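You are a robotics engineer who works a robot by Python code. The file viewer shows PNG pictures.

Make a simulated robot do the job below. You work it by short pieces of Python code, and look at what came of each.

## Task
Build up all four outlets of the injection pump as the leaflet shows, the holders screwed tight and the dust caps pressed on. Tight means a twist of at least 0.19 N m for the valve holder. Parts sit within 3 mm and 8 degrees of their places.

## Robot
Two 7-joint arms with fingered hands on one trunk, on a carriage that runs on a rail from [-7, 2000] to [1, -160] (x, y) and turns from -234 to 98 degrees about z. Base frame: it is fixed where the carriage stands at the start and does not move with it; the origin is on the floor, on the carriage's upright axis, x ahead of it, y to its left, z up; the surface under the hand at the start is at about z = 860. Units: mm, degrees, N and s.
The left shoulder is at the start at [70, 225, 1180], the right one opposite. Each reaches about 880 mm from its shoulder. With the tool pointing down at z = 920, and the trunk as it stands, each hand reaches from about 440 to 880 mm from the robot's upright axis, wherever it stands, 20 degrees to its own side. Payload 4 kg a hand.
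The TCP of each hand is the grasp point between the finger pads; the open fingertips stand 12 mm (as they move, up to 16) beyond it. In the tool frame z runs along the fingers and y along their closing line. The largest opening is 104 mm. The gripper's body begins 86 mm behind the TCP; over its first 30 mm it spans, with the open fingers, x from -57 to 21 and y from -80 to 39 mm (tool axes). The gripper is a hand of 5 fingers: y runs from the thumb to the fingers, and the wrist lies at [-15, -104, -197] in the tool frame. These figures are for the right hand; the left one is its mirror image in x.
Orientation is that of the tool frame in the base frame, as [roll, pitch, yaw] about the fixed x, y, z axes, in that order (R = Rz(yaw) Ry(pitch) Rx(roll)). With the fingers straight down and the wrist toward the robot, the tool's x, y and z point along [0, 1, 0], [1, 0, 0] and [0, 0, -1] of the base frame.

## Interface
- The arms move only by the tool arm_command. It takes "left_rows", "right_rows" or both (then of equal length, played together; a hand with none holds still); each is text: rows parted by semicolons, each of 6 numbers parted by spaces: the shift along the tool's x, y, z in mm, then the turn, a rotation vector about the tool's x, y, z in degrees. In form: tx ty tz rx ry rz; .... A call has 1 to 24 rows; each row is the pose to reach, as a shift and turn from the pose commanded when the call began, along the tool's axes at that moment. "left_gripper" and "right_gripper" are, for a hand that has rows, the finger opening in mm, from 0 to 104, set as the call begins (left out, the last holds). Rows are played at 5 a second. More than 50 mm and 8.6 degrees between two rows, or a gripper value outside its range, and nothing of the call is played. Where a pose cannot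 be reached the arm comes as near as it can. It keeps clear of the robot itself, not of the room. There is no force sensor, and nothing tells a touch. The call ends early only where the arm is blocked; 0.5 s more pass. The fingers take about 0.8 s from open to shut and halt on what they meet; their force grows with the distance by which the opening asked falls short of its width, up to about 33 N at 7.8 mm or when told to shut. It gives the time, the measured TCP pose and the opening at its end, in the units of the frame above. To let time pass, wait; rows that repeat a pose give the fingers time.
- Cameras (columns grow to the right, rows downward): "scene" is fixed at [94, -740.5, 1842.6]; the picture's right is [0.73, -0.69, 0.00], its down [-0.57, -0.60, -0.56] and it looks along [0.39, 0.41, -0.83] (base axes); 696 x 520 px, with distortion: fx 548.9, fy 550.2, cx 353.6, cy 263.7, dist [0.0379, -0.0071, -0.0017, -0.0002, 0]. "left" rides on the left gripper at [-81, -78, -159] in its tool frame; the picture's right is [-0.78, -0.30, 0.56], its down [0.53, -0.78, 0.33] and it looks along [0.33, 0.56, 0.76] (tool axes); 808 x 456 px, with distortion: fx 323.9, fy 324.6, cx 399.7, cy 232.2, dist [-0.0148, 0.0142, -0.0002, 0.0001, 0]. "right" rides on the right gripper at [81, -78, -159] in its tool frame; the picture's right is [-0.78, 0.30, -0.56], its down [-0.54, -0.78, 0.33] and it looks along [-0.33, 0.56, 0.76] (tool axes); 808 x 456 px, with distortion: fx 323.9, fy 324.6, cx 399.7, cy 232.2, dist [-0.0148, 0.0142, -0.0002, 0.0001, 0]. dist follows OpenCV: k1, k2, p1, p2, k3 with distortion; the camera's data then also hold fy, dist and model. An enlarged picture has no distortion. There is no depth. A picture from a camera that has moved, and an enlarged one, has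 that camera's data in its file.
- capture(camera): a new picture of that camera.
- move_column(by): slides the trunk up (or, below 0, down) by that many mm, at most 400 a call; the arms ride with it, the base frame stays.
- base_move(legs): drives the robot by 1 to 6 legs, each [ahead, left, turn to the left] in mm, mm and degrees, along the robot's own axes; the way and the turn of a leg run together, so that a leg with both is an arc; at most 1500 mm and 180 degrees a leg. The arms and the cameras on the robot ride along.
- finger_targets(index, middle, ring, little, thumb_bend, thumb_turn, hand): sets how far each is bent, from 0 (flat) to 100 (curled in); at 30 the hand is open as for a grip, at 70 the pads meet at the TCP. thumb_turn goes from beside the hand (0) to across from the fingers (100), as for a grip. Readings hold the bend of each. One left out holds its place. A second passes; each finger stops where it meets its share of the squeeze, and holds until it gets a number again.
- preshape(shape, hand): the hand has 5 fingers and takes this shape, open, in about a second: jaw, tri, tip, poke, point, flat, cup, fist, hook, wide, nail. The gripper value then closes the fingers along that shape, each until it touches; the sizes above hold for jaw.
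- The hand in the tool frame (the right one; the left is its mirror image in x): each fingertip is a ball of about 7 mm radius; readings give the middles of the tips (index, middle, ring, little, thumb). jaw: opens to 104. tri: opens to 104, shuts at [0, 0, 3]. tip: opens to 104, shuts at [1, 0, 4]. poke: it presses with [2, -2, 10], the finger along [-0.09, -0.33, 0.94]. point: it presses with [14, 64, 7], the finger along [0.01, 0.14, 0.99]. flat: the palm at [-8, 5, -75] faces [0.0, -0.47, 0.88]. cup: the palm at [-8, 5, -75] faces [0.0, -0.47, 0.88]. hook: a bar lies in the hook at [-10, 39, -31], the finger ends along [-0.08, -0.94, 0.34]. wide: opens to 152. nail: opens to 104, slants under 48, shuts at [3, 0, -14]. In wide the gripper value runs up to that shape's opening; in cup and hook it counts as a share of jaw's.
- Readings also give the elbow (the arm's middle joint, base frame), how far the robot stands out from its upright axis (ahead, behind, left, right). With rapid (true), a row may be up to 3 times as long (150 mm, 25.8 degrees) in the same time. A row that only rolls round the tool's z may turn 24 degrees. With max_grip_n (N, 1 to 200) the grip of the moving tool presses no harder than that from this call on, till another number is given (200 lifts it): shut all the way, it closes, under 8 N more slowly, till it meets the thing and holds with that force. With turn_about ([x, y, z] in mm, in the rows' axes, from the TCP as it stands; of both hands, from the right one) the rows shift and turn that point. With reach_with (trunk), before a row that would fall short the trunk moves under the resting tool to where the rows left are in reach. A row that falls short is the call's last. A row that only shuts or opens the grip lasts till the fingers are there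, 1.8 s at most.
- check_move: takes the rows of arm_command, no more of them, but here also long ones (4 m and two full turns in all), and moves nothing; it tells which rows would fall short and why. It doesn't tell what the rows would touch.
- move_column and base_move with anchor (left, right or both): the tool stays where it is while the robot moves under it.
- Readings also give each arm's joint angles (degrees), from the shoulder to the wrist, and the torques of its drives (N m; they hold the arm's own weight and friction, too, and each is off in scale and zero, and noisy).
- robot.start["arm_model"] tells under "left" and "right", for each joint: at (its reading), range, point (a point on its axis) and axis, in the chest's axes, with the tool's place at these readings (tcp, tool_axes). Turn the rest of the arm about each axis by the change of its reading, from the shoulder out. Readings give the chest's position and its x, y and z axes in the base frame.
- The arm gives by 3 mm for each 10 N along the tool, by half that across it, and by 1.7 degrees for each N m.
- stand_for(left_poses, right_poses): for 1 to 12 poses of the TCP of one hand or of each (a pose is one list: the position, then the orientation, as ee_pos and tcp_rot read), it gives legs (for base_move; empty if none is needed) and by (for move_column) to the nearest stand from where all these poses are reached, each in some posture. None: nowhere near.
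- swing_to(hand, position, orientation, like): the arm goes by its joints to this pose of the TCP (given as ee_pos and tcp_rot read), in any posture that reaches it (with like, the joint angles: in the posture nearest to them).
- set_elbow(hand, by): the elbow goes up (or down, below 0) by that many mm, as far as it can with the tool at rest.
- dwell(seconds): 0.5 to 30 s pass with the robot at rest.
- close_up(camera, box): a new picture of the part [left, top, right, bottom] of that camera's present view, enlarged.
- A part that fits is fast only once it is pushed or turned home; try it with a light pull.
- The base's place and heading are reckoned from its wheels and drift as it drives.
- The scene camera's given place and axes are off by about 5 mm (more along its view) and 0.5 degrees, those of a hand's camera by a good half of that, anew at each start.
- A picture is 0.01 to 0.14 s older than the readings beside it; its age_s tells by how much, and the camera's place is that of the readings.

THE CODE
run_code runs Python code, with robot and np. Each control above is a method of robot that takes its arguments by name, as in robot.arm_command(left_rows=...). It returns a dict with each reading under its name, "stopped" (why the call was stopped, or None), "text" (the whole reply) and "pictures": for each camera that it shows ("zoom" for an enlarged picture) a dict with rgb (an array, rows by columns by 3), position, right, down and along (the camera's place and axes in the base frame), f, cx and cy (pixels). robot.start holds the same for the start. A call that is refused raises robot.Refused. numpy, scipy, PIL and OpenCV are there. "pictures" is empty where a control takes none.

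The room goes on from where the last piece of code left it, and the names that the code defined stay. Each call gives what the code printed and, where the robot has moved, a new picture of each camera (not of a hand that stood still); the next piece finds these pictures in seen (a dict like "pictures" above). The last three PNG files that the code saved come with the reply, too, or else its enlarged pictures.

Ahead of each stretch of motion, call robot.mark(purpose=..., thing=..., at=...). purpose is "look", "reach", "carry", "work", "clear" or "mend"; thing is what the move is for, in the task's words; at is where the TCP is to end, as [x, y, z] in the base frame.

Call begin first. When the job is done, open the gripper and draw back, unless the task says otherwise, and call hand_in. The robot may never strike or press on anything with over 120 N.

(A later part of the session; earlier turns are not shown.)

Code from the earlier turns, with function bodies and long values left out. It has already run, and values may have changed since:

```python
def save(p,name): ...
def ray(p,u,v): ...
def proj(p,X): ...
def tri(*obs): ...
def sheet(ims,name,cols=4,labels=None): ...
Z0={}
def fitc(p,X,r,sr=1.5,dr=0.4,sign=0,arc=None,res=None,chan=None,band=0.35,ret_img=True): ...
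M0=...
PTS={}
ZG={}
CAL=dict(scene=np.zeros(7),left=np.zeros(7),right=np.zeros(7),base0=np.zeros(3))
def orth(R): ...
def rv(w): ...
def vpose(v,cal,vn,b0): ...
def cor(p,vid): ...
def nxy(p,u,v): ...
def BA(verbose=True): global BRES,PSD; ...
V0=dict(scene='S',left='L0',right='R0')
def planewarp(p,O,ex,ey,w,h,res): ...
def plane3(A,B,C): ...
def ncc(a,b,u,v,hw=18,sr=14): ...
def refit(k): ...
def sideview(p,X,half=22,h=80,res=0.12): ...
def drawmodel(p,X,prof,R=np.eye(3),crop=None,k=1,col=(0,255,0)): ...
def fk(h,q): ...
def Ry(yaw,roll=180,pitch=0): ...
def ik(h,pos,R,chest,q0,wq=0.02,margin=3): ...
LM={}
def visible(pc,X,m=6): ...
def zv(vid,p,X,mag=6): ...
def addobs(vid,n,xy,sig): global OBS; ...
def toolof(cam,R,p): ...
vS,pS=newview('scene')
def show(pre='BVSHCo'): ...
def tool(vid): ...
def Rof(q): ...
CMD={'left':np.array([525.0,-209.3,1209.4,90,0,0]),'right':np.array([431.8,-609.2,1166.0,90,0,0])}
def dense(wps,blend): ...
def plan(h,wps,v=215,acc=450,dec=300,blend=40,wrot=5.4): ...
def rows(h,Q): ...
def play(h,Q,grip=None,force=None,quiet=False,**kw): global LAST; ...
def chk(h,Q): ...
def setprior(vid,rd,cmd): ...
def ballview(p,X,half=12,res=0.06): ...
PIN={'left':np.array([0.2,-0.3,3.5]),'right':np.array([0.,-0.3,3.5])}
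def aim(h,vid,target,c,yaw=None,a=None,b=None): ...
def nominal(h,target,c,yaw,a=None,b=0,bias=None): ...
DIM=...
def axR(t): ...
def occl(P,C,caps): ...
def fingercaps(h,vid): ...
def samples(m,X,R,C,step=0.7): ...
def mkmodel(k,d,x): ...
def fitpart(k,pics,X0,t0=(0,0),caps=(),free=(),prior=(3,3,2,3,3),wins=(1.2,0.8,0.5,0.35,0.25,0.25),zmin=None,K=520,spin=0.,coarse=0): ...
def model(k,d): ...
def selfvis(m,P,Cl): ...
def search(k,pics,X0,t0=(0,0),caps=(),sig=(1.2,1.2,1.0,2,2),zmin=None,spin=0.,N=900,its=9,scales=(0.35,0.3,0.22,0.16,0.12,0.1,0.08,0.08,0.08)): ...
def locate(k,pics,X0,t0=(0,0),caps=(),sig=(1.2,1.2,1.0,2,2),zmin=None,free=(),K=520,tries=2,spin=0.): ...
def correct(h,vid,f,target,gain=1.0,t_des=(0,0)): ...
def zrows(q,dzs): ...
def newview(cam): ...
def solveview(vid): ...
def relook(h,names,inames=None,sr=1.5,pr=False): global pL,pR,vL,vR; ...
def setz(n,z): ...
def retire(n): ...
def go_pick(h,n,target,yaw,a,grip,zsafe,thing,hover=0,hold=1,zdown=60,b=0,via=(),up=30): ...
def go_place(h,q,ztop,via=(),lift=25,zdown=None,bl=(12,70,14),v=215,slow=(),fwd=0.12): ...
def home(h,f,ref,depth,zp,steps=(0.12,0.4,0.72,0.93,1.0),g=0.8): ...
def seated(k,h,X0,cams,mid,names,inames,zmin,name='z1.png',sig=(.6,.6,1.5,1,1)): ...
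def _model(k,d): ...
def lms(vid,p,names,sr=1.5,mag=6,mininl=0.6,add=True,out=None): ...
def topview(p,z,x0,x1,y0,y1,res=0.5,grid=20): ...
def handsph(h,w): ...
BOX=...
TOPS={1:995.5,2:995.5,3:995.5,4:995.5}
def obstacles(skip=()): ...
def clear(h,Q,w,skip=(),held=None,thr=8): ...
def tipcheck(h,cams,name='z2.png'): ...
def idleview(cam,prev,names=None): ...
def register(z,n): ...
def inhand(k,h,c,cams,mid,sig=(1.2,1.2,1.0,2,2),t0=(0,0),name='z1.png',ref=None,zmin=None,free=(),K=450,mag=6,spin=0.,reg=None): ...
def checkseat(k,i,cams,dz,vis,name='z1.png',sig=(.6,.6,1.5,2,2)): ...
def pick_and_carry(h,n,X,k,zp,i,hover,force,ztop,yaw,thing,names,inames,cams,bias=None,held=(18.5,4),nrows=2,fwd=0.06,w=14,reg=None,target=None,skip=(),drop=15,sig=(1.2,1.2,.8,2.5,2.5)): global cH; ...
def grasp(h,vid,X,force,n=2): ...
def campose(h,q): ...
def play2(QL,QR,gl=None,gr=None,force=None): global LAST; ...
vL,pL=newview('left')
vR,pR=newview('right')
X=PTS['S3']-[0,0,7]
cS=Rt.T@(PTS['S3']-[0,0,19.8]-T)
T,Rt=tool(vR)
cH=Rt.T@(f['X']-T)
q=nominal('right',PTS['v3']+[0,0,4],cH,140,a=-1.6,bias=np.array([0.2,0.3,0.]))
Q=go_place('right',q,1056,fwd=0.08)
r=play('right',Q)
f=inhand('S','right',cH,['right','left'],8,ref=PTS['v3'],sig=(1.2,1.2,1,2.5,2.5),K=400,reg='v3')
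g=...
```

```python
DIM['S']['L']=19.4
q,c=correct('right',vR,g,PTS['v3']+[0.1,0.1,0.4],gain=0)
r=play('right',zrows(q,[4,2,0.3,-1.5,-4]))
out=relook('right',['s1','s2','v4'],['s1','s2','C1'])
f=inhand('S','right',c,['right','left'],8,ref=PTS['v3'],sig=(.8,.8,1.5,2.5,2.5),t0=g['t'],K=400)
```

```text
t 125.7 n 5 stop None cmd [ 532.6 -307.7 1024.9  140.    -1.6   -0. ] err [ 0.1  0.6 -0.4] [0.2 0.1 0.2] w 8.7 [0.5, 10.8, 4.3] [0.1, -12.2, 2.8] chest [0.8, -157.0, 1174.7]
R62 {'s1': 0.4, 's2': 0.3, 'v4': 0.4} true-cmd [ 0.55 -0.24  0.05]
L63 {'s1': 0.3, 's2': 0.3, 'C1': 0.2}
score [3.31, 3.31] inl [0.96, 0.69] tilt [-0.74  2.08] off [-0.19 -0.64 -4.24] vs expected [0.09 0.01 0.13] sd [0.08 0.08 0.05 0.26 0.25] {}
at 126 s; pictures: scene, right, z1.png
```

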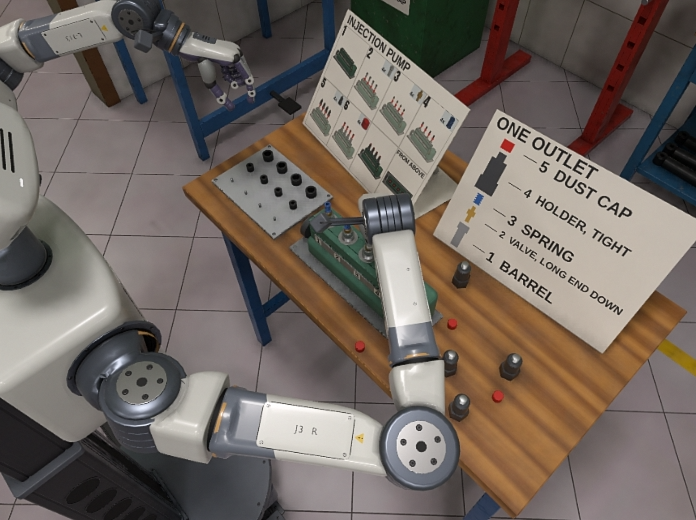

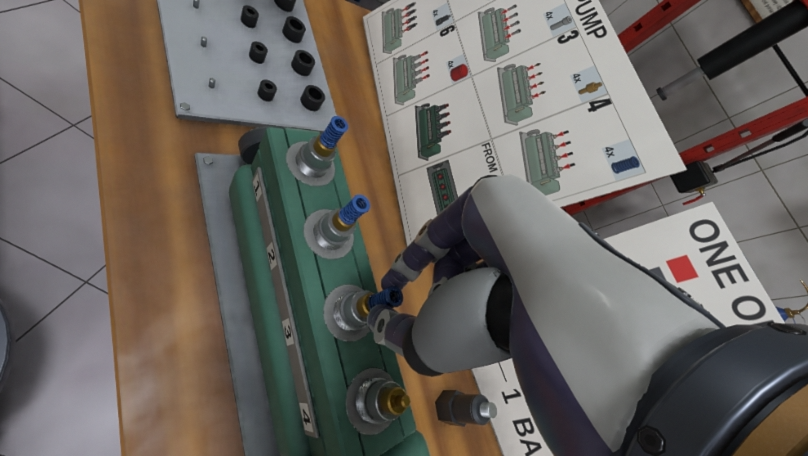

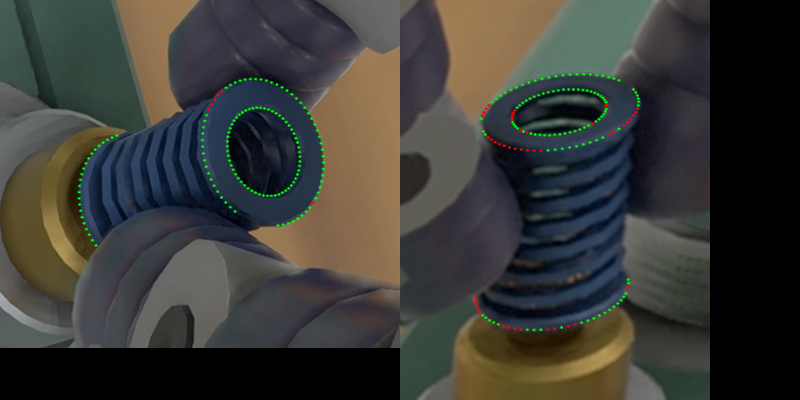

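```python
r=home('right',f,PTS['v3'],7.4,13,steps=(0.5,1.0),g=0.7)
TOPS[3]=1025
X=PTS['S4']-[0,0,7]
PIN['right']=np.array([0.6,-1.3,4.2])
Q=go_pick('right','S4',X,183,-1.6,26,1052,'spring',zdown=150,up=28); Q[-3:,:3]+=np.array([-0.6,-0.6,-0.6])*np.array([[.5],[.9],[1]]); print(Q[:,:4].T)
clear('right',Q,26,skip=('S4','out3'),thr=15)
robot.mark(purpose='reach',thing='spring',at=Q[-1,:3].tolist())
r=play('right',Q,grip=26); print(r['right_joint angles'],r['right_elbow'])
out=relook('right',['S4'],['s1','s2','C1'],pr=True,sr=2.5)
T,Rt=tool(vR); print(Rt.T@(X-T)-PIN['right'])
g=checkseat('S',3,['scene','left'],9.4,25,sig=(.8,.8,1,2,2))
tipcheck('right',['right','scene'])
```

```text
t 126.4 n 2 stop None cmd [ 532.4 -307.3 1021.8  140.    -1.6   -0. ] err [0.6 1.7 0. ] [0.1 0.  0.2] w 8.7 [0.5, 10.8, 4.3] [0.1, -12.2, 2.8] chest [0.9, -156.9, 1174.7]
[[ 532.4  532.4  537.9  551.5  565.9  580.2  594.5  608.7  615.6  616.2  615.9  615.6  615.6]
 [-307.3 -307.3 -309.3 -314.  -319.  -324.  -329.  -334.  -336.4 -336.6 -336.9 -337.1 -337.2]
 [1021.8 1030.8 1047.6 1046.1 1041.7 1036.8 1026.3 1000.8  961.9  925.4  898.4  881.8  875.5]
 [ 140.   140.   142.8  149.8  157.2  164.5  171.9  179.2  182.7  183.   183.   183.   183. ]]
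clearance: ['table-ttip 5.8@13.0']
t 130.2 n 13 stop None cmd [ 615.6 -337.2  875.5  183.    -1.6    0. ] err [-0.6  0.5 -0.9] [ 0.1  0.1 -0.1] w 25.4 [0.0, 19.8, 4.0] [0.0, -21.0, 3.4] chest [0.8, -157.0, 1179.3]
[67.7, 35.8, -68.0, 64.3, 106.9, -76.0, -72.5] [338.8, -564.2, 1076.5]
R64 {'S4': 0.5} true-cmd [-0.31 -0.43 -0.62]
L63 {'s1': 0.2, 's2': 0.1, 'C1': 0.0}
['R64 S4 r3.63 i0.67', 'L63 s1 r3.58 i0.97', 'L63 s2 r3.57 i0.91', 'L63 C1 r8.47 i0.83']
[-0.8  1.  -0.8]
seat S 3 inl [0.87, 0.95] tilt [0.22 0.44] off [ 0.06 -0.24 -0.14] sd [0.08 0.09 0.04]
at 130 s; pictures: scene, right, z1.png, z2.png
```

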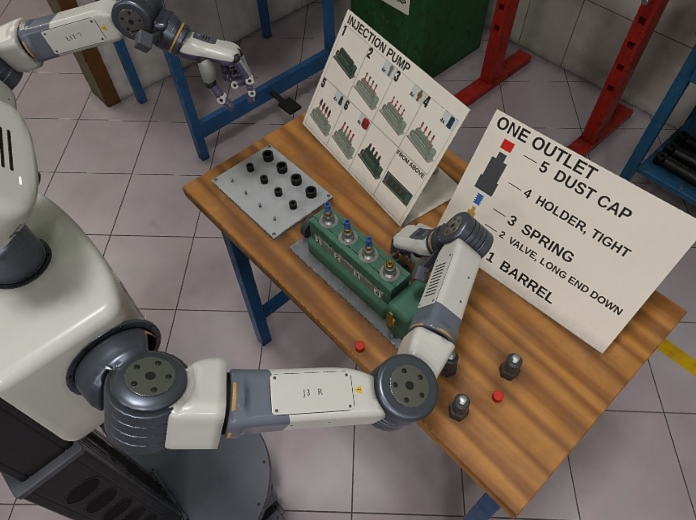

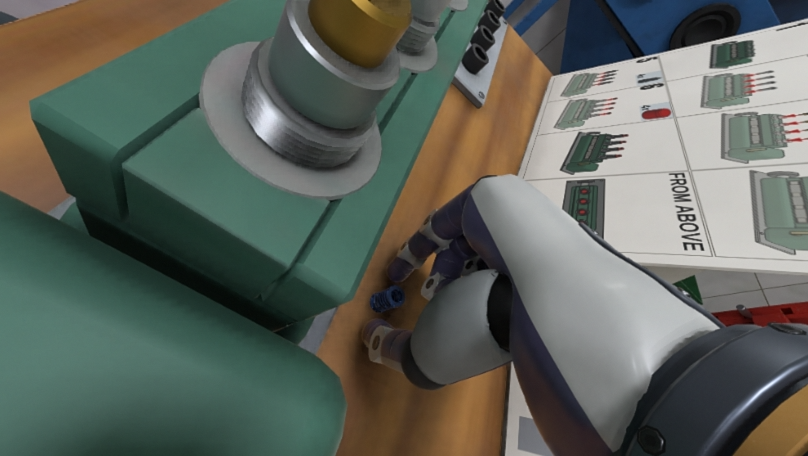

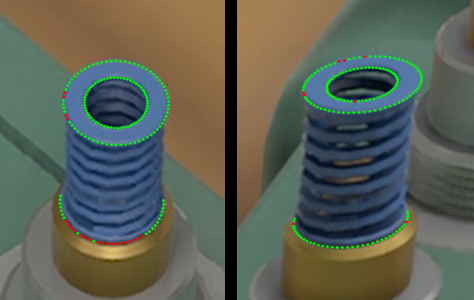

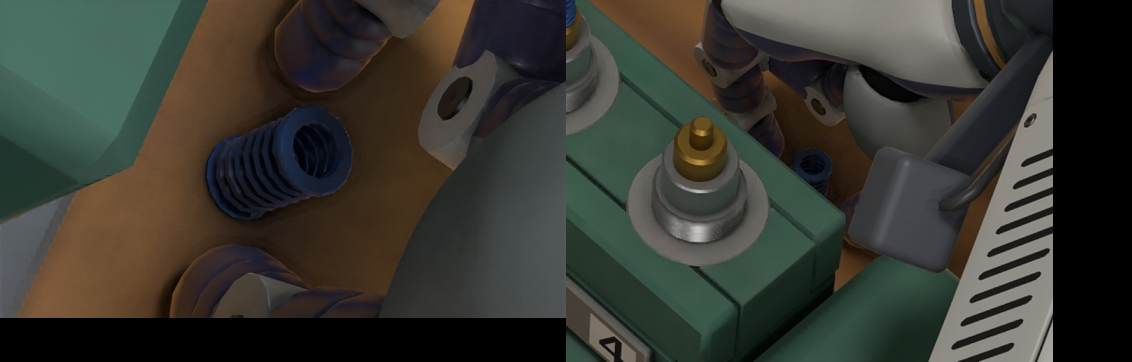

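```python
PTS['s3']=g['X']+[0,0,19.4]; PTS['s3'][2]=PTS['s2'][2]; LM['s3']=dict(r=3.65,s=0.1); ZG['s3']='s'
lms('S',pS,['s3','v4'],sr=1.0); lms(vL,pL,['s3'],sr=1.0); BA(False); show('sv')
PIN['right']=np.array([0.2,-1.2,4.2])
f=pick_and_carry('right','S4',X,'S',11.5,4,4,5,1054,145,'spring',['s1','s2','s3','v4','C1'],['s1','s2','s3','v4'],['right','left'],reg='v4',nrows=0,held=(13,6),target=PTS['v4'],w=12,drop=11,fwd=0.05,bias=np.array([0.6,0.3,0.3]))
```

```text
s1 [ 531.3 -191.3 1024.8] s2 [ 530.3 -248.6 1024.8] s3 [ 532.  -307.6 1024.8]
v1 [ 531.2 -191.9 1013.1] v2 [ 530.9 -248.9 1013.1] v3 [ 531.8 -307.6 1013.1] v4 [ 531.1 -364.8 1013. ]
t 131.6 n 1 stop None cmd [ 615.6 -337.2  875.5  183.    -1.6    0. ] err [-0.5  0.4 -0.4] [ 0.1  0.  -0.1] w 6.0 [0.6, 9.2, 4.2] [-0.3, -13.3, 2.8] chest [0.7, -157.0, 1179.3]
clearance: ['out4-held 3.0@12.0']
t 134.5 n 12 stop None cmd [ 531.3 -364.4 1032.5  145.    -1.6    0. ] err [-1.   0.9 -1.4] [-0.   0.1  0.1] w 5.9 [0.6, 9.2, 4.2] [-0.3, -13.3, 2.8] chest [0.8, -156.0, 1181.5]
R65 {'s1': 0.2, 's2': 0.3, 's3': 0.7, 'C1': 0.3} true-cmd [-0.25  0.26 -0.32]
L66 {'s1': 0.2, 's2': 0.4, 's3': 0.1, 'v4': 0.4}
['R65 s1 r3.61 i0.93', 'R65 s2 r3.63 i1.00', 'R65 s3 r3.64 i1.00', 'R65 C1 r8.47 i1.00', 'R65 v4 i0.56 X', 'L66 s1 r3.58 i0.94', 'L66 s2 r3.57 i0.86', 'L66 s3 r3.54 i0.72', 'L66 v4 i0.85']
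score [3.19, 3.19] inl [0.93, 0.68] tilt [-1.92  0.9 ] off [-1.64 -1.7   3.44] vs expected [-0.33 -1.79 -0.11] sd [0.07 0.09 0.05 0.28 0.24] {}
at 135 s; pictures: scene, right, z1.png
```

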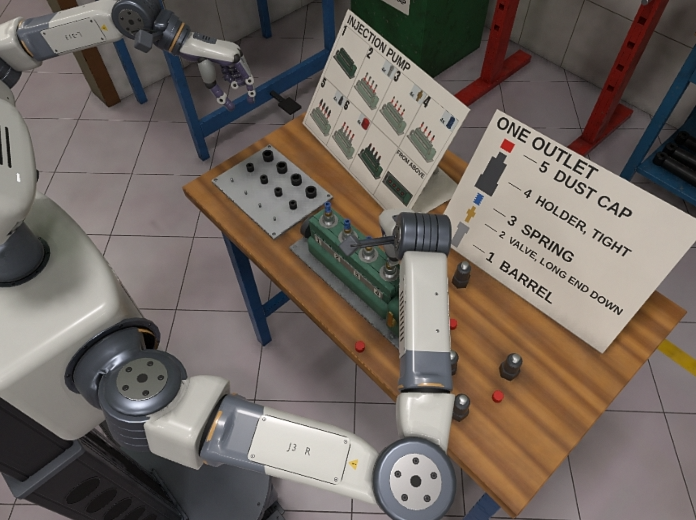

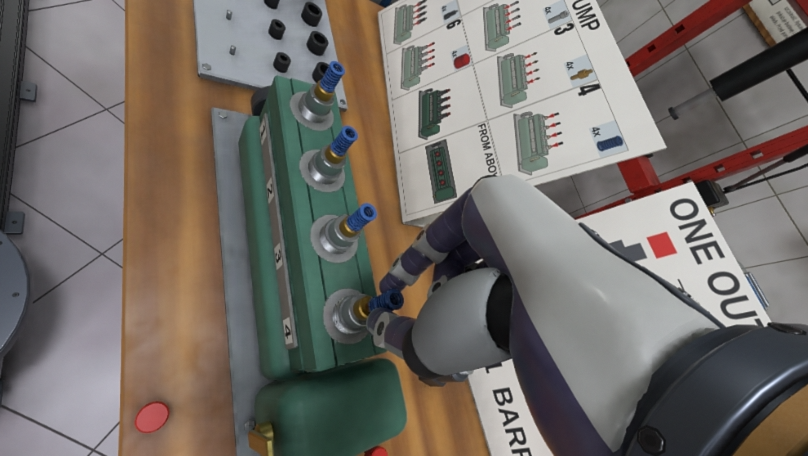

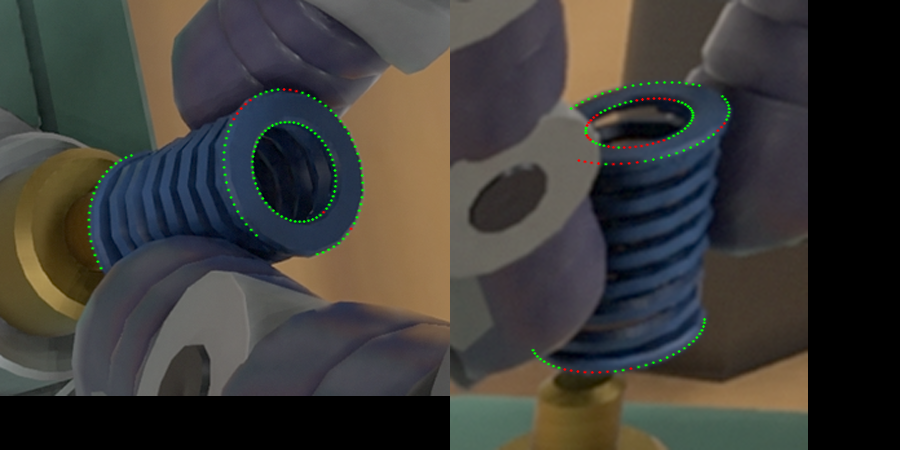

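```python
q,c=correct('right',vR,f,PTS['v4']+[0.05,0.25,0.4],gain=0)
r=play('right',zrows(q,[3,2.2,1,-0.3,-2,-4.2]))
out=relook('right',['s1','s2','s3','C1'],['s1','s2','C1'])
f=inhand('S','right',c,['right','left'],8,ref=PTS['v4'],sig=(.8,.8,1.5,2.5,2.5),t0=f['t'],K=400)
```

```text
t 136.1 n 6 stop None cmd [ 533.  -362.4 1025.2  145.    -1.6    0. ] err [-0.8 -0.3 -0.1] [-0.2  0.3  0.3] w 5.8 [0.6, 9.2, 4.2] [0.7, -13.4, 2.8] chest [1.1, -156.0, 1181.5]
R67 {'s1': 0.3, 's2': 0.1, 's3': 0.5, 'C1': 0.7} true-cmd [-0.88 -0.34  0.33]
L63 {'s3': 2.0, 's1': 0.1, 's2': 0.7, 'C1': 0.2}
score [3.16, 3.16] inl [0.96, 0.69] tilt [-1.92  0.25] off [-0.56 -0.24 -3.48] vs expected [0.06 0.09 0.33] sd [0.08 0.09 0.05 0.28 0.26] {}
at 136 s; pictures: scene, right, z1.png
```

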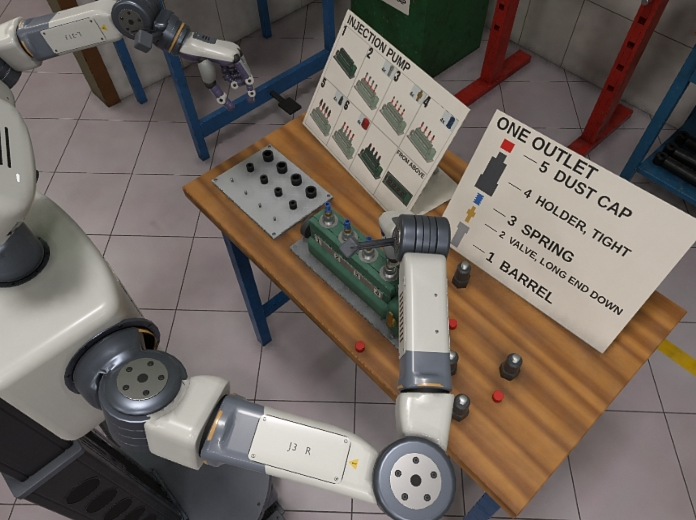

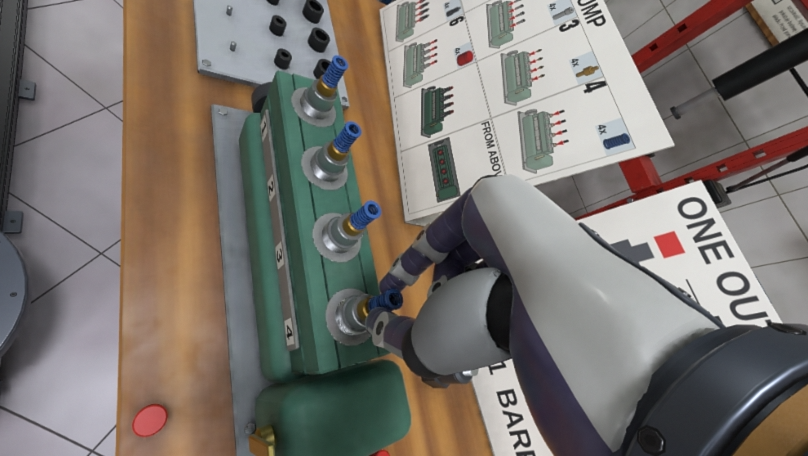

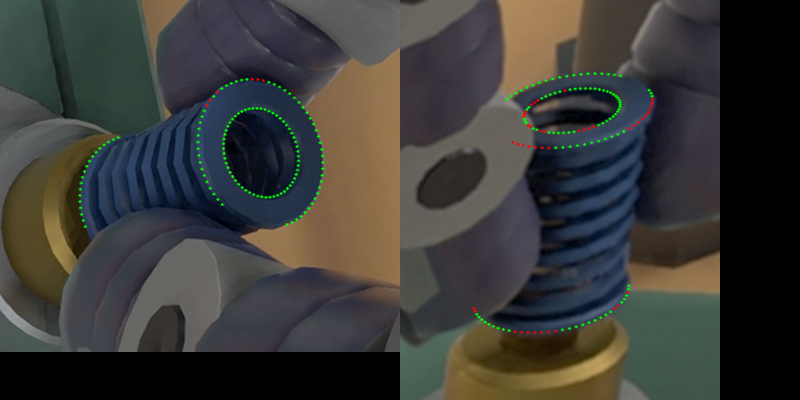

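```python
r=home('right',f,PTS['v4'],7.4,12,steps=(0.5,1.0),g=0.7)
TOPS[4]=1025
def modelH(d,spin):
    af=d['af']; rc=af/np.cos(np.pi/6); L=d['L']; zh=d['zh']; c=d['ch']; zb=d['zb']; rb=d['rb']; rn=d['rn']; cn=0.8
    an=np.radians(spin+np.arange(7)*60); V=np.stack([rc*np.cos(an),rc*np.sin(an),0*an],1); up=np.array([0,0,zh])
    lines=[(V[i],V[i+1]) for i in range(6)]+[(V[i]+up,V[i+1]+up) for i in range(6)]+[(V[i],V[i]+up) for i in range(6)]
    nn=np.stack([np.cos(an[:6]+np.pi/6),np.sin(an[:6]+np.pi/6)],1)
    return dict(out=[(0,af-1),(zh,af-1),(zh+1e-3,rb),(zb-d['cz'],rb),(zb,rb-c),(zb+1e-3,rn),(L-cn,rn),(L,rn-cn)],
        rings=[(zh+.01,rb),(zb-d['cz'],rb),(zb,rb-c),(zb+.01,rn),(L-cn,rn),(L,rn-cn)],n=[80,100,90,60,60,40],cyl=[(zh,zb-d['cz'],rb),(zb,L-cn,rn)],lines=lines,
        inside=lambda q:(q[:,2]>0.02)&(q[:,2]<zh-.02)&((q[:,:2]@nn.T).max(1)<af-0.05))
DIM['H'].update(L=69,zh=23,rb=14,zb=57,rn=7,ch=2.8,cz=2.5,af=16)
def findspin(pics,X,t=(0,0),caps=(),zmin=None,lo=0,hi=60,step=3):
    sc=[search('H',pics,X,t,caps,sig=(.02,.02,.02,.02,.02),zmin=zmin,spin=s,N=45,its=1,scales=(0.35,))[2] for s in np.arange(lo,hi,step)]
    return lo+step*int(np.argmax(sc))
ims=[]; SPIN={}
for n,vs in (('H1',('scene','left','right')),('H2',('scene','right'))):
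    pics=[cor(M0[c],V0[c]) for c in vs]; X0=PTS[n]-[0,0,69]
    s=findspin(pics,X0); 
    g=fitpart('H',pics,X0,free=('L','zh','rb','zb','rn','ch','cz','af'),prior=(.5,.5,.5,.2,.2),wins=(1.2,1,0.8,0.6,0.5,0.4,0.4),spin=s,K=400); ims+=g['ims']
    with np.printoptions(precision=2): print(n,s,g['spin'],np.array(g['inl']),g['X'],{a:float(b) for a,b in g['dims'].items()})
sheet(ims,'z1.png',5)
for i in (4,1):
    for top in (270,240,225):
        o=PTS['o%d'%i]; ys=[top,top]+list(range(top-15,-31,-15))
        Q=np.array([[o[0],o[1],1090 if k==0 else 1027,y,-1.5,0] for k,y in enumerate(ys)],float); w=CMD['right'].copy(); w[2]=1090
        Q=np.vstack([w,Q])[:24]
        t=chk('right',Q); print(i,top,t.split('fingertips')[0][:330])
```

```text
t 136.9 n 2 stop None cmd [ 533.4 -362.5 1021.3  145.    -1.6    0. ] err [ 0.2 -0.4 -1.3] [-0.   0.1  0.2] w 5.8 [0.6, 9.2, 4.2] [0.7, -13.4, 2.8] chest [1.0, -156.0, 1181.6]
H1 21 21.764651849268066 [0.85 0.83 0.84] [ 681.99 -435.6   858.84] {'L': 69.2, 'zh': 23.0, 'rb': 14.09, 'zb': 57.18, 'rn': 6.93, 'ch': 2.94, 'cz': 3.21, 'af': 16.0}
H2 36 36.045954796582144 [0.86 0.83] [ 512.81 -547.88  858.81] {'L': 69.27, 'zh': 23.03, 'rb': 14.1, 'zb': 57.21, 'rn': 6.91, 'ch': 2.94, 'cz': 3.18, 'af': 16.04}
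4 270 every row is in reach
right 
4 240 every row is in reach
right 
4 225 every row is in reach
right 
1 270 every row is in reach
right 
1 240 every row is in reach
right 
1 225 every row is in reach
right
at 137 s; pictures: scene, right, z1.png
```

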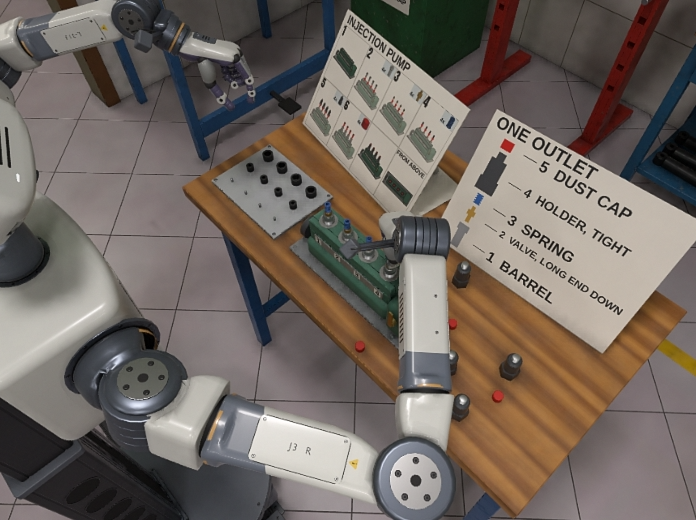

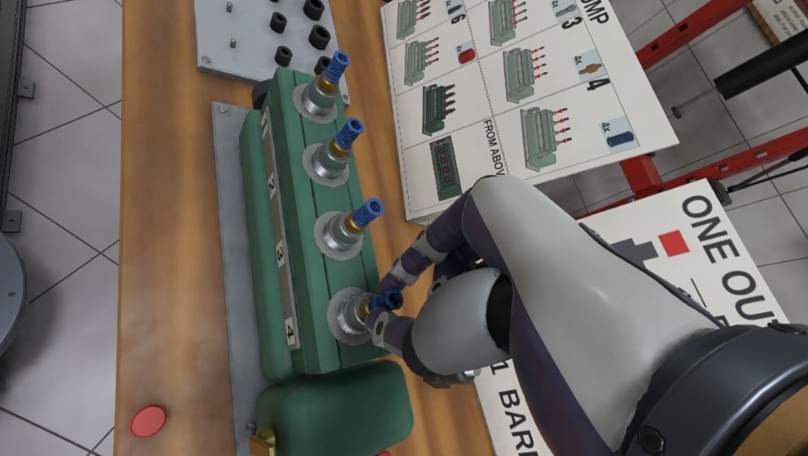

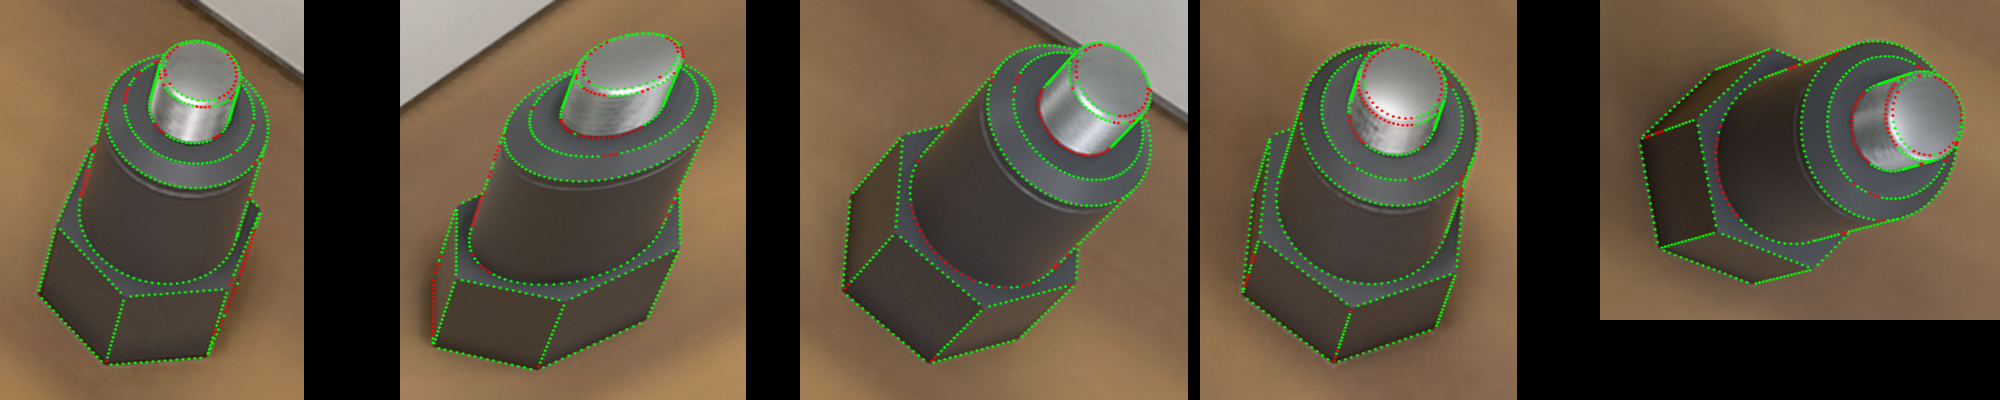

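```python
DIM['H'].update(L=69.2,zh=23,rb=14.1,zb=57.2,rn=6.92,ch=2.94,cz=3.2,af=16.02)
ZT=PTS['H1'][2]-69.2; print(ZT); show('HC')
for n in ('H1','H2','H3','H4'):
    vs={'H1':('scene','left','right'),'H2':('scene','right'),'H3':('scene','right'),'H4':('scene',)}[n]
    pics=[cor(M0[c],V0[c]) for c in vs]; X0=np.r_[PTS[n][:2],858.8]; s=findspin(pics,X0)
    g=fitpart('H',pics,X0,prior=(.5,.5,.05,.1,.1),wins=(1.2,0.8,0.5,0.4),spin=s); SPIN[n]=g['spin']; print(n,g['X'],round(g['spin'],1),np.array(g['inl']))
    PTS[n]=g['X']+[0,0,69.2]
ZT=858.8
PIN['right']=np.array([0.4,-1.0,4.2])
X=PTS['H1']-[0,0,24.2]
Q=go_pick('right','H1',X,165,-1.2,44,1052,'holder',zdown=120,up=28); print(Q[:,:4].T)
clear('right',Q,44,skip=('H1','H1hex','out4'),thr=20)
robot.mark(purpose='reach',thing='valve holder',at=Q[-1,:3].tolist())
r=play('right',Q,grip=44); print(r['right_joint angles'],r['right_elbow'])
g=checkseat('S',4,['scene','left'],9.4,25,sig=(.8,.8,1,2,2))
PTS['s4']=g['X']+[0,0,19.4]; PTS['s4'][2]=PTS['s2'][2]; LM['s4']=dict(r=3.65,s=0.1); ZG['s4']='s'
out=relook('right',['C3','v4'],['s1','s2','s3','C1'],pr=True,sr=2)
def holderfit(h,X0,cams,spin,t0=(0,0),prior=(1.5,1.5,1.5,2,2),name='z2.png',zmin=None,ref=None,mag=4,K=400,caps=True,respin=True,wins=(1.5,1.0,0.7,0.5,0.35,0.3)):
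    pics=[zv(*{'left':(vL,pL),'right':(vR,pR),'scene':('S',pS)}[cm],np.array(X0)+[0,0,35],{'scene':7,'left':6,'right':mag}[cm]) for cm in cams]
    cp=fingercaps(h,vR) if caps else ()
    if respin: spin=findspin(pics,X0,t0,cp,zmin)
    X,t,s=max([search('H',pics,X0,t0,cp,np.array(prior)*0.7,zmin,spin,N=500,its=6,scales=(0.6,0.5,0.4,0.3,0.2,0.15)) for _ in range(2)],key=lambda a:a[2])
    g=fitpart('H',pics,X,t,caps=cp,prior=prior,wins=wins[2:],spin=spin,zmin=zmin,K=K); g['pics']=pics
    with np.printoptions(precision=2): print('inl',np.array(g['inl']),'tilt',g['t'],'spin %.1f'%g['spin'],'off',g['X']-(X0 if ref is None else ref),'sd',g['sd'][:6])
    sheet(g['ims'],name,len(cams)); return g
g=holderfit('right',PTS['H1']-[0,0,69.2],['right'],SPIN['H1'],prior=(1.5,1.5,.3,.15,.15),respin=False)
T,Rt=tool(vR); X=g['X']+[0,0,45]; print(Rt.T@(X-T)-PIN['right'])
```

```text
857.900416522886
H1 [ 682.1 -435.6  927.1] H2 [ 512.9 -548.   927.1] H3 [ 593.  -632.1  927.1] H4 [ 463.1 -617.7  927.1]
C1 [ 420.  -402.   873.8] C2 [ 466.4 -479.8  873.8] C3 [ 589.3 -493.1  873.8] C4 [ 536.  -650.   873.8]
H1 [ 682.  -435.6  858.8] 21.8 [0.8 0.8 0.8]
H2 [ 512.8 -547.9  858.8] 36.1 [0.9 0.8]
H3 [ 592.9 -632.1  858.8] 50.3 [0.9 0.8]
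H4 [ 463.  -617.5  858.8] 50.3 [0.9]
[[ 533.4  533.4  544.2  579.6  616.3  651.9  676.8  682.8  682.8  682.8  682.8]
 [-362.5 -362.5 -367.8 -384.9 -402.6 -419.9 -431.9 -434.8 -434.8 -434.8 -434.8]
 [1021.3 1030.8 1049.9 1044.7 1038.9 1028.3  998.9  961.   932.5  915.   908.4]
 [ 145.   145.   146.4  151.2  156.1  160.9  164.2  165.   165.   165.   165. ]]
clearance: ['out3-idip 12.8@0.0']
t 140.5 n 11 stop None cmd [ 682.8 -434.8  908.4  165.    -1.2    0. ] err [-1.5  1.9 -0.3] [ 0.1 -0.1 -0.1] w 44.9 [-0.5, 29.4, 3.4] [-0.5, -30.9, 3.8] chest [0.8, -156.0, 1181.0]
[73.2, 35.3, -65.6, 45.4, 106.3, -76.7, -72.1] [346.2, -563.5, 1107.1]
seat S 4 inl [0.95, 0.58] tilt [-0.23  0.33] off [-0.1  -0.05 -0.55] sd [0.08 0.09 0.05]
R68 {'C3': 0.2} true-cmd [-0.53  0.54 -0.17]
L69 {'s1': 0.3, 's2': 0.1, 's3': 0.6, 'C1': 0.3}
['R68 C3 r8.46 i1.00', 'L69 s1 r3.59 i0.99', 'L69 s2 r3.56 i0.88', 'L69 s3 r3.56 i0.74', 'L69 C1 r8.46 i0.79']
inl [0.85] tilt [-0.03 -0.12] spin 21.9 off [-0.18 -0.06 -0.05] sd [0.08 0.06 0.16 0.05 0.07 0.28]
[-0.3 -0.5  0.3]
at 140 s; pictures: scene, right, z1.png, z2.png
```

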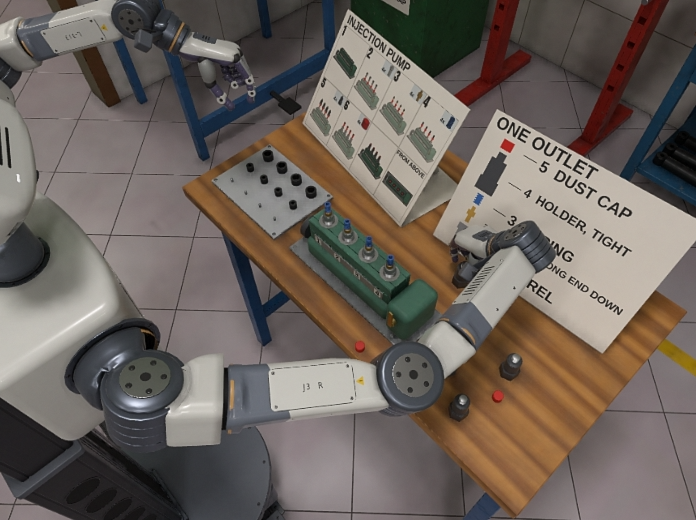

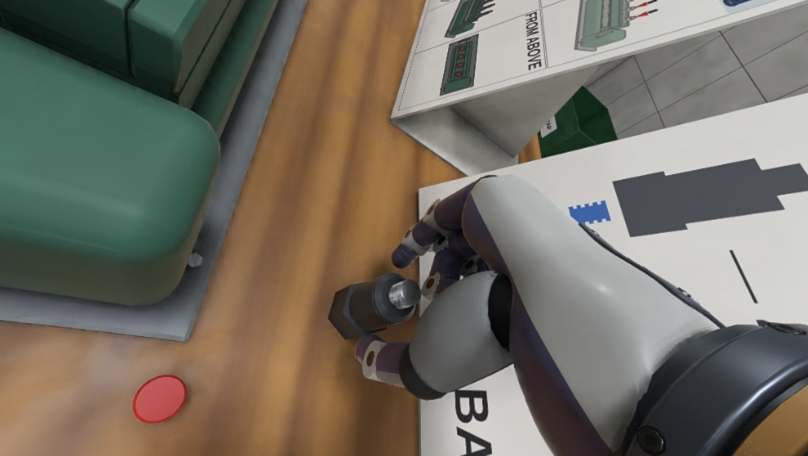

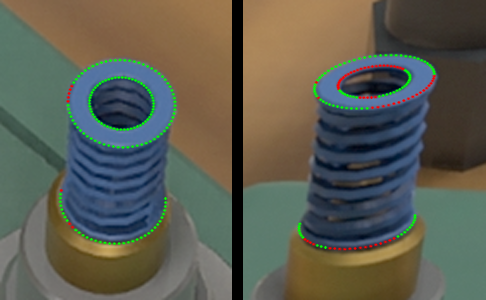

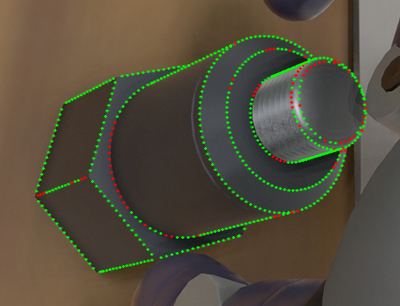

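```python
save(zv('S',pS,PTS['o2']+[0,-29,20],5),'z1.png')
for n in ('o1','o2','o3'):
    ob=[]
    for c in ('left','right'):
        z=cor(Z0[n,c],V0[c]); g=fitc(z,PTS[n]-[0,0,10],19.3,sr=1.0,dr=0.6); ob.append((z,*proj(z,g['C'])[0])); print(round(g['r'],2),round(g['inl'],2),end=' ')
    print(n,tri(*ob),PTS[n])
z=cor(Z0['o3','right'],'R0')
sheet([drawmodel(z,PTS['o3'],[(0,7.7),(0,11.6),(-1,12.6),(-10,12.6),(-10,19.3)],crop=20,k=600)],'z3.png',1)
T,Rt=tool(vR); cH=Rt.T@(X-[0,0,45]-T); print(cH)
r=grasp('right',vR,X,20,n=0); retire('H1'); print(r['right_joint torques'])
out=relook('right',['C3'])
g=holderfit('right',PTS['H1']-[0,0,69.2],['right','left'],SPIN['H1'],prior=(1.5,1.5,.5,1.5,1.5),respin=False)
```

```text
19.18 0.99 19.19 0.93 o1 (array([ 531.2, -191.2,  974.5]), [0.0, 0.0]) [ 531.2 -191.2  984.1]
19.19 0.99 19.19 0.98 o2 (array([ 531.3, -249.2,  974.5]), [0.0, 0.0]) [ 531.3 -249.2  984.1]
19.18 0.95 19.18 0.97 o3 (array([ 531.5, -307.3,  974.4]), [0.0, 0.0]) [ 531.5 -307.3  984. ]
[ 0.2 -2.5 49.5]
t 142.0 n 1 stop None cmd [ 682.8 -434.8  908.4  165.    -1.2    0. ] err [-1.3  1.8 -0.4] [ 0.1 -0.1 -0.1] w 23.2 [-0.2, 16.8, 3.7] [0.0, -19.5, 3.8] chest [1.1, -156.3, 1182.1]
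[18.2, 1.42, 7.16, 0.2, 1.01, 0.23, 0.01]
R70 {'C3': 0.3} true-cmd [-0.72  0.65 -0.25]
inl [0.84 0.54] tilt [ 0.01 -0.26] spin 21.3 off [-0.06  0.04  0.33] sd [0.05 0.05 0.04 0.06 0.06 0.29]
at 142 s; pictures: scene, right, z1.png, z3.png, z2.png
```

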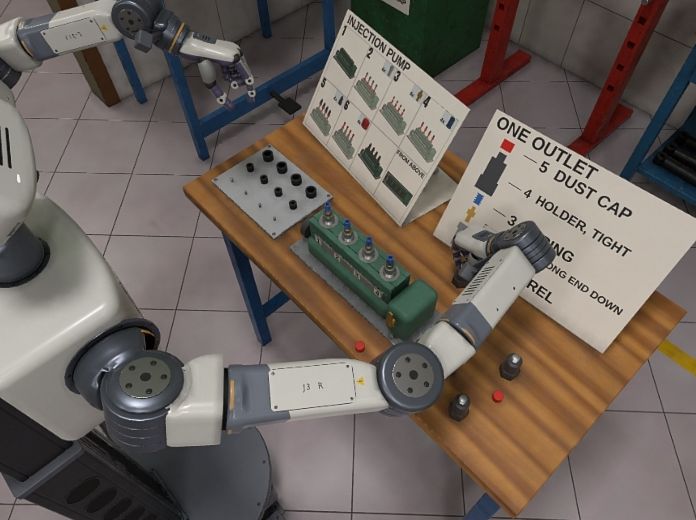

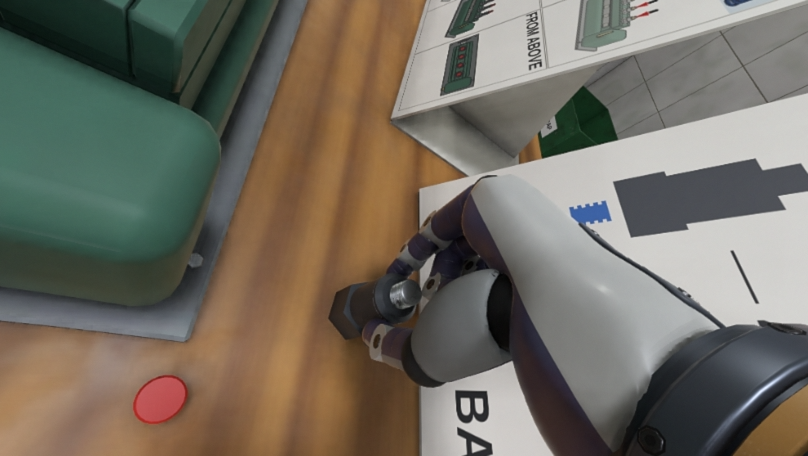

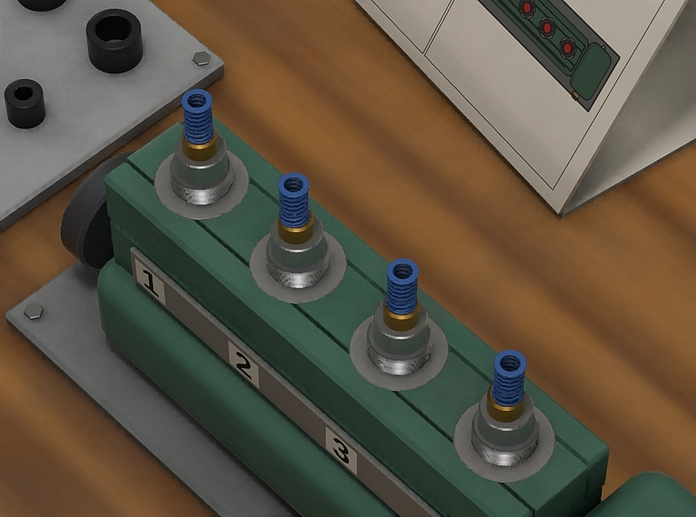

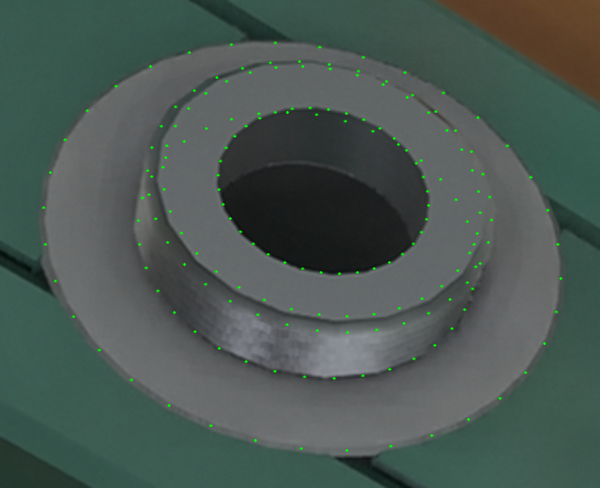

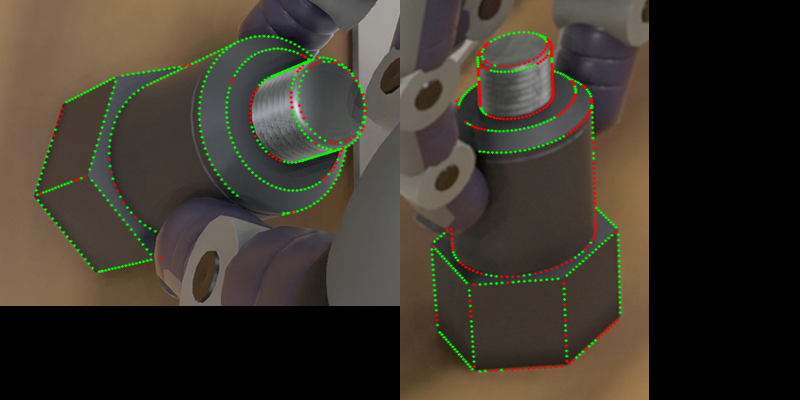

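```python
for i in (1,2,3,4):
    PTS['d%d'%i]=PTS['o%d'%i]-[0,0,9.6]; LM['d%d'%i]=dict(r=19.19,s=0.08,dr=0.1)
T,Rt=tool(vR); cH=Rt.T@(g['X']-[0,0,0.3]-T); print(cH)
spin0=g['spin']-CMD['right'][3]
YS=270
q=nominal('right',PTS['o4']+[0,0,15],cH,YS,a=-1.2,bias=np.zeros(3))
w0=CMD['right'].copy(); w0[2]+=25
w1=CMD['right']+(q-CMD['right'])*0.12; w1[2]=1096
w2=q.copy(); w2[2]=1098; w2[3]=YS-5
Q=plan('right',[w0,w1,w2,q],blend=[12,70,14],dec=200,wrot=5.2); print(len(Q)); print(Q[:,:4].T)
print(chk('right',Q)[:200])
def clearH(Q,skip=()):
    # lowest gap between the hanging holder and the pump or the stacks
    Q=np.vstack([CMD['right'],Q]); t=np.arange(0,len(Q)-.99,0.2); D=np.stack([np.interp(t,np.arange(len(Q)),Q[:,k]) for k in range(6)],1)
    F=np.array([q[:3]+Rof(q)@cH for q in D]); o=[]
    for k,(c,r,z0,z1) in obstacles(skip).items():
        lat=np.linalg.norm(F[:,:2]-c,axis=1); gap=np.maximum(lat-r-18.5,F[:,2]-z1); gap[lat<2.5]=99
        if gap.min()<12: o.append((k,round(float(gap.min()),1),round(float(t[gap.argmin()]),1)))
    for k,(lo,hi) in BOX.items():
        if k=='table': continue
        d=np.linalg.norm(np.maximum(np.maximum(np.array(lo[:2])-F[:,:2],F[:,:2]-np.array(hi[:2])),0),axis=1)-18.5; gap=np.maximum(d,F[:,2]-hi[2])
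        if gap.min()<12: o.append((k,round(float(gap.min()),1),round(float(t[gap.argmin()]),1)))
    print('holder gaps',o)
clearH(Q); clear('right',Q,28,thr=15)
```

```text
[-0.1 -2.4 49.3]
19
[[ 682.8  681.3  676.6  671.8  660.9  648.4  635.9  623.3  610.8  598.2  585.7  573.1  560.6  548.1  537.5  530.5  530.3  530.3  530.3]
 [-434.8 -434.1 -432.  -429.8 -424.8 -419.2 -413.5 -407.8 -402.1 -396.4 -390.6 -384.9 -379.2 -373.5 -368.7 -365.5 -365.4 -365.4 -365.4]
 [ 919.2  947.4  988.8 1031.  1065.3 1080.9 1089.3 1094.  1096.3 1097.  1097.2 1097.4 1097.5 1097.7 1097.  1087.4 1066.7 1053.7 1048.4]
 [ 165.   166.1  169.3  172.6  179.9  188.   196.2  204.4  212.6  220.8  228.9  237.1  245.3  253.4  260.4  265.9  268.2  269.5  270. ]]
every row is in reach
right fingertips at the last pose, as now bent (base frame): [[513.0, -365.0, 1044.0], [534.0, -356.0, 1098.0], [538.0, -340.0, 1106.0], [540.0, -329.0, 1112.0], [550.0, -365.0, 
holder gaps []
clearance: ['out4-ttip 13.1@19.0']
at 142 s; pictures: scene
```

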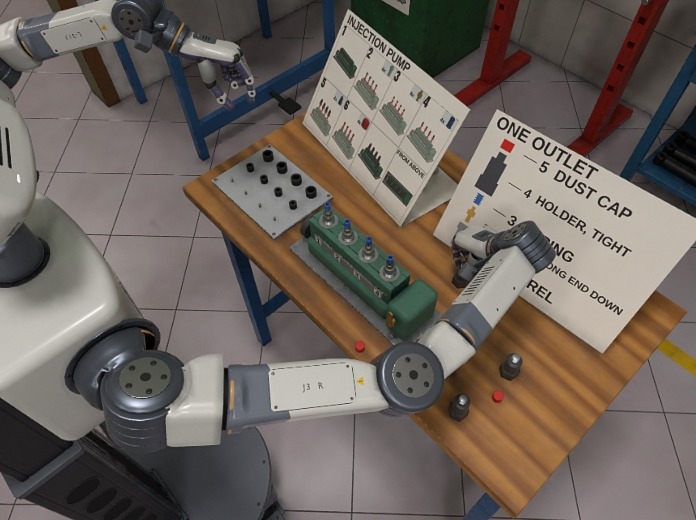

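```python
q=nominal('right',PTS['o4']+[0,0,46],cH,YS,a=-1.2,bias=np.zeros(3))
w2=q.copy(); w2[2]=1098; w2[3]=YS-2
Q=plan('right',[w0,w1,w2,q],blend=[12,70,12],dec=200,wrot=5.2); assert chk('right',Q).startswith('every'); clearH(Q)
robot.mark(purpose='carry',thing='valve holder',at=(q[:3]-[0,0,54]).tolist())
r=play('right',Q); print(r['right_joint angles'],r['right_elbow'],r['right_joint torques'])
out=relook('right',['s4','s3','s2','d4','d3','C1','C2'],['s1','s2','s3','C1'],pr=True,sr=2.5)
T,Rt=tool(vR); X0=T+Rt@cH
g=holderfit('right',X0,['right','left','scene'],spin0+CMD['right'][3],ref=PTS['o4'],respin=False)
print(Rt.T@(g['X']-X0))
```

```text
holder gaps []
t 146.3 n 19 stop None cmd [ 530.3 -365.4 1079.4  270.    -1.2    0. ] err [-0.3  0.7  0.6] [ 0.1 -0.2 -0.1] w 20.7 [1.6, 18.4, 3.6] [3.1, -18.2, 3.0] chest [-0.2, -157.7, 1178.9]
[116.1, 24.1, -122.8, 65.5, 141.8, -113.9, -144.6] [361.0, -504.5, 1312.2] [17.74, -0.99, 7.12, -5.06, 0.63, -0.85, 0.09]
R71 {'C1': 0.6, 'C2': 0.6} true-cmd [-0.23 -0.43  0.26]
L63 {'s1': 0.2, 's2': 0.0, 's3': 0.3, 'C1': 0.1}
['R71 s4 r3.70 i0.38 X', 'R71 s3 r3.62 i0.42 X', 'R71 s2 r3.64 i0.42 X', 'R71 d4 r19.33 i0.44 X', 'R71 d3 r19.19 i0.47 X', 'R71 C1 r8.46 i0.88', 'R71 C2 r8.47 i0.84', 'L63 s1 r3.58 i0.96', 'L63 s2 r3.55 i0.86', 'L63 s3 r3.55 i0.82', 'L63 C1 r8.48 i0.84']
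inl [0.75 0.56 0.15] tilt [-1.68 -1.73] spin 120.8 off [ 0.27 -3.9  46.17] sd [0.05 0.06 0.03 0.06 0.05 0.33]
[ 3.5 -0.4  0.1]
at 146 s; pictures: scene, right, z2.png
```

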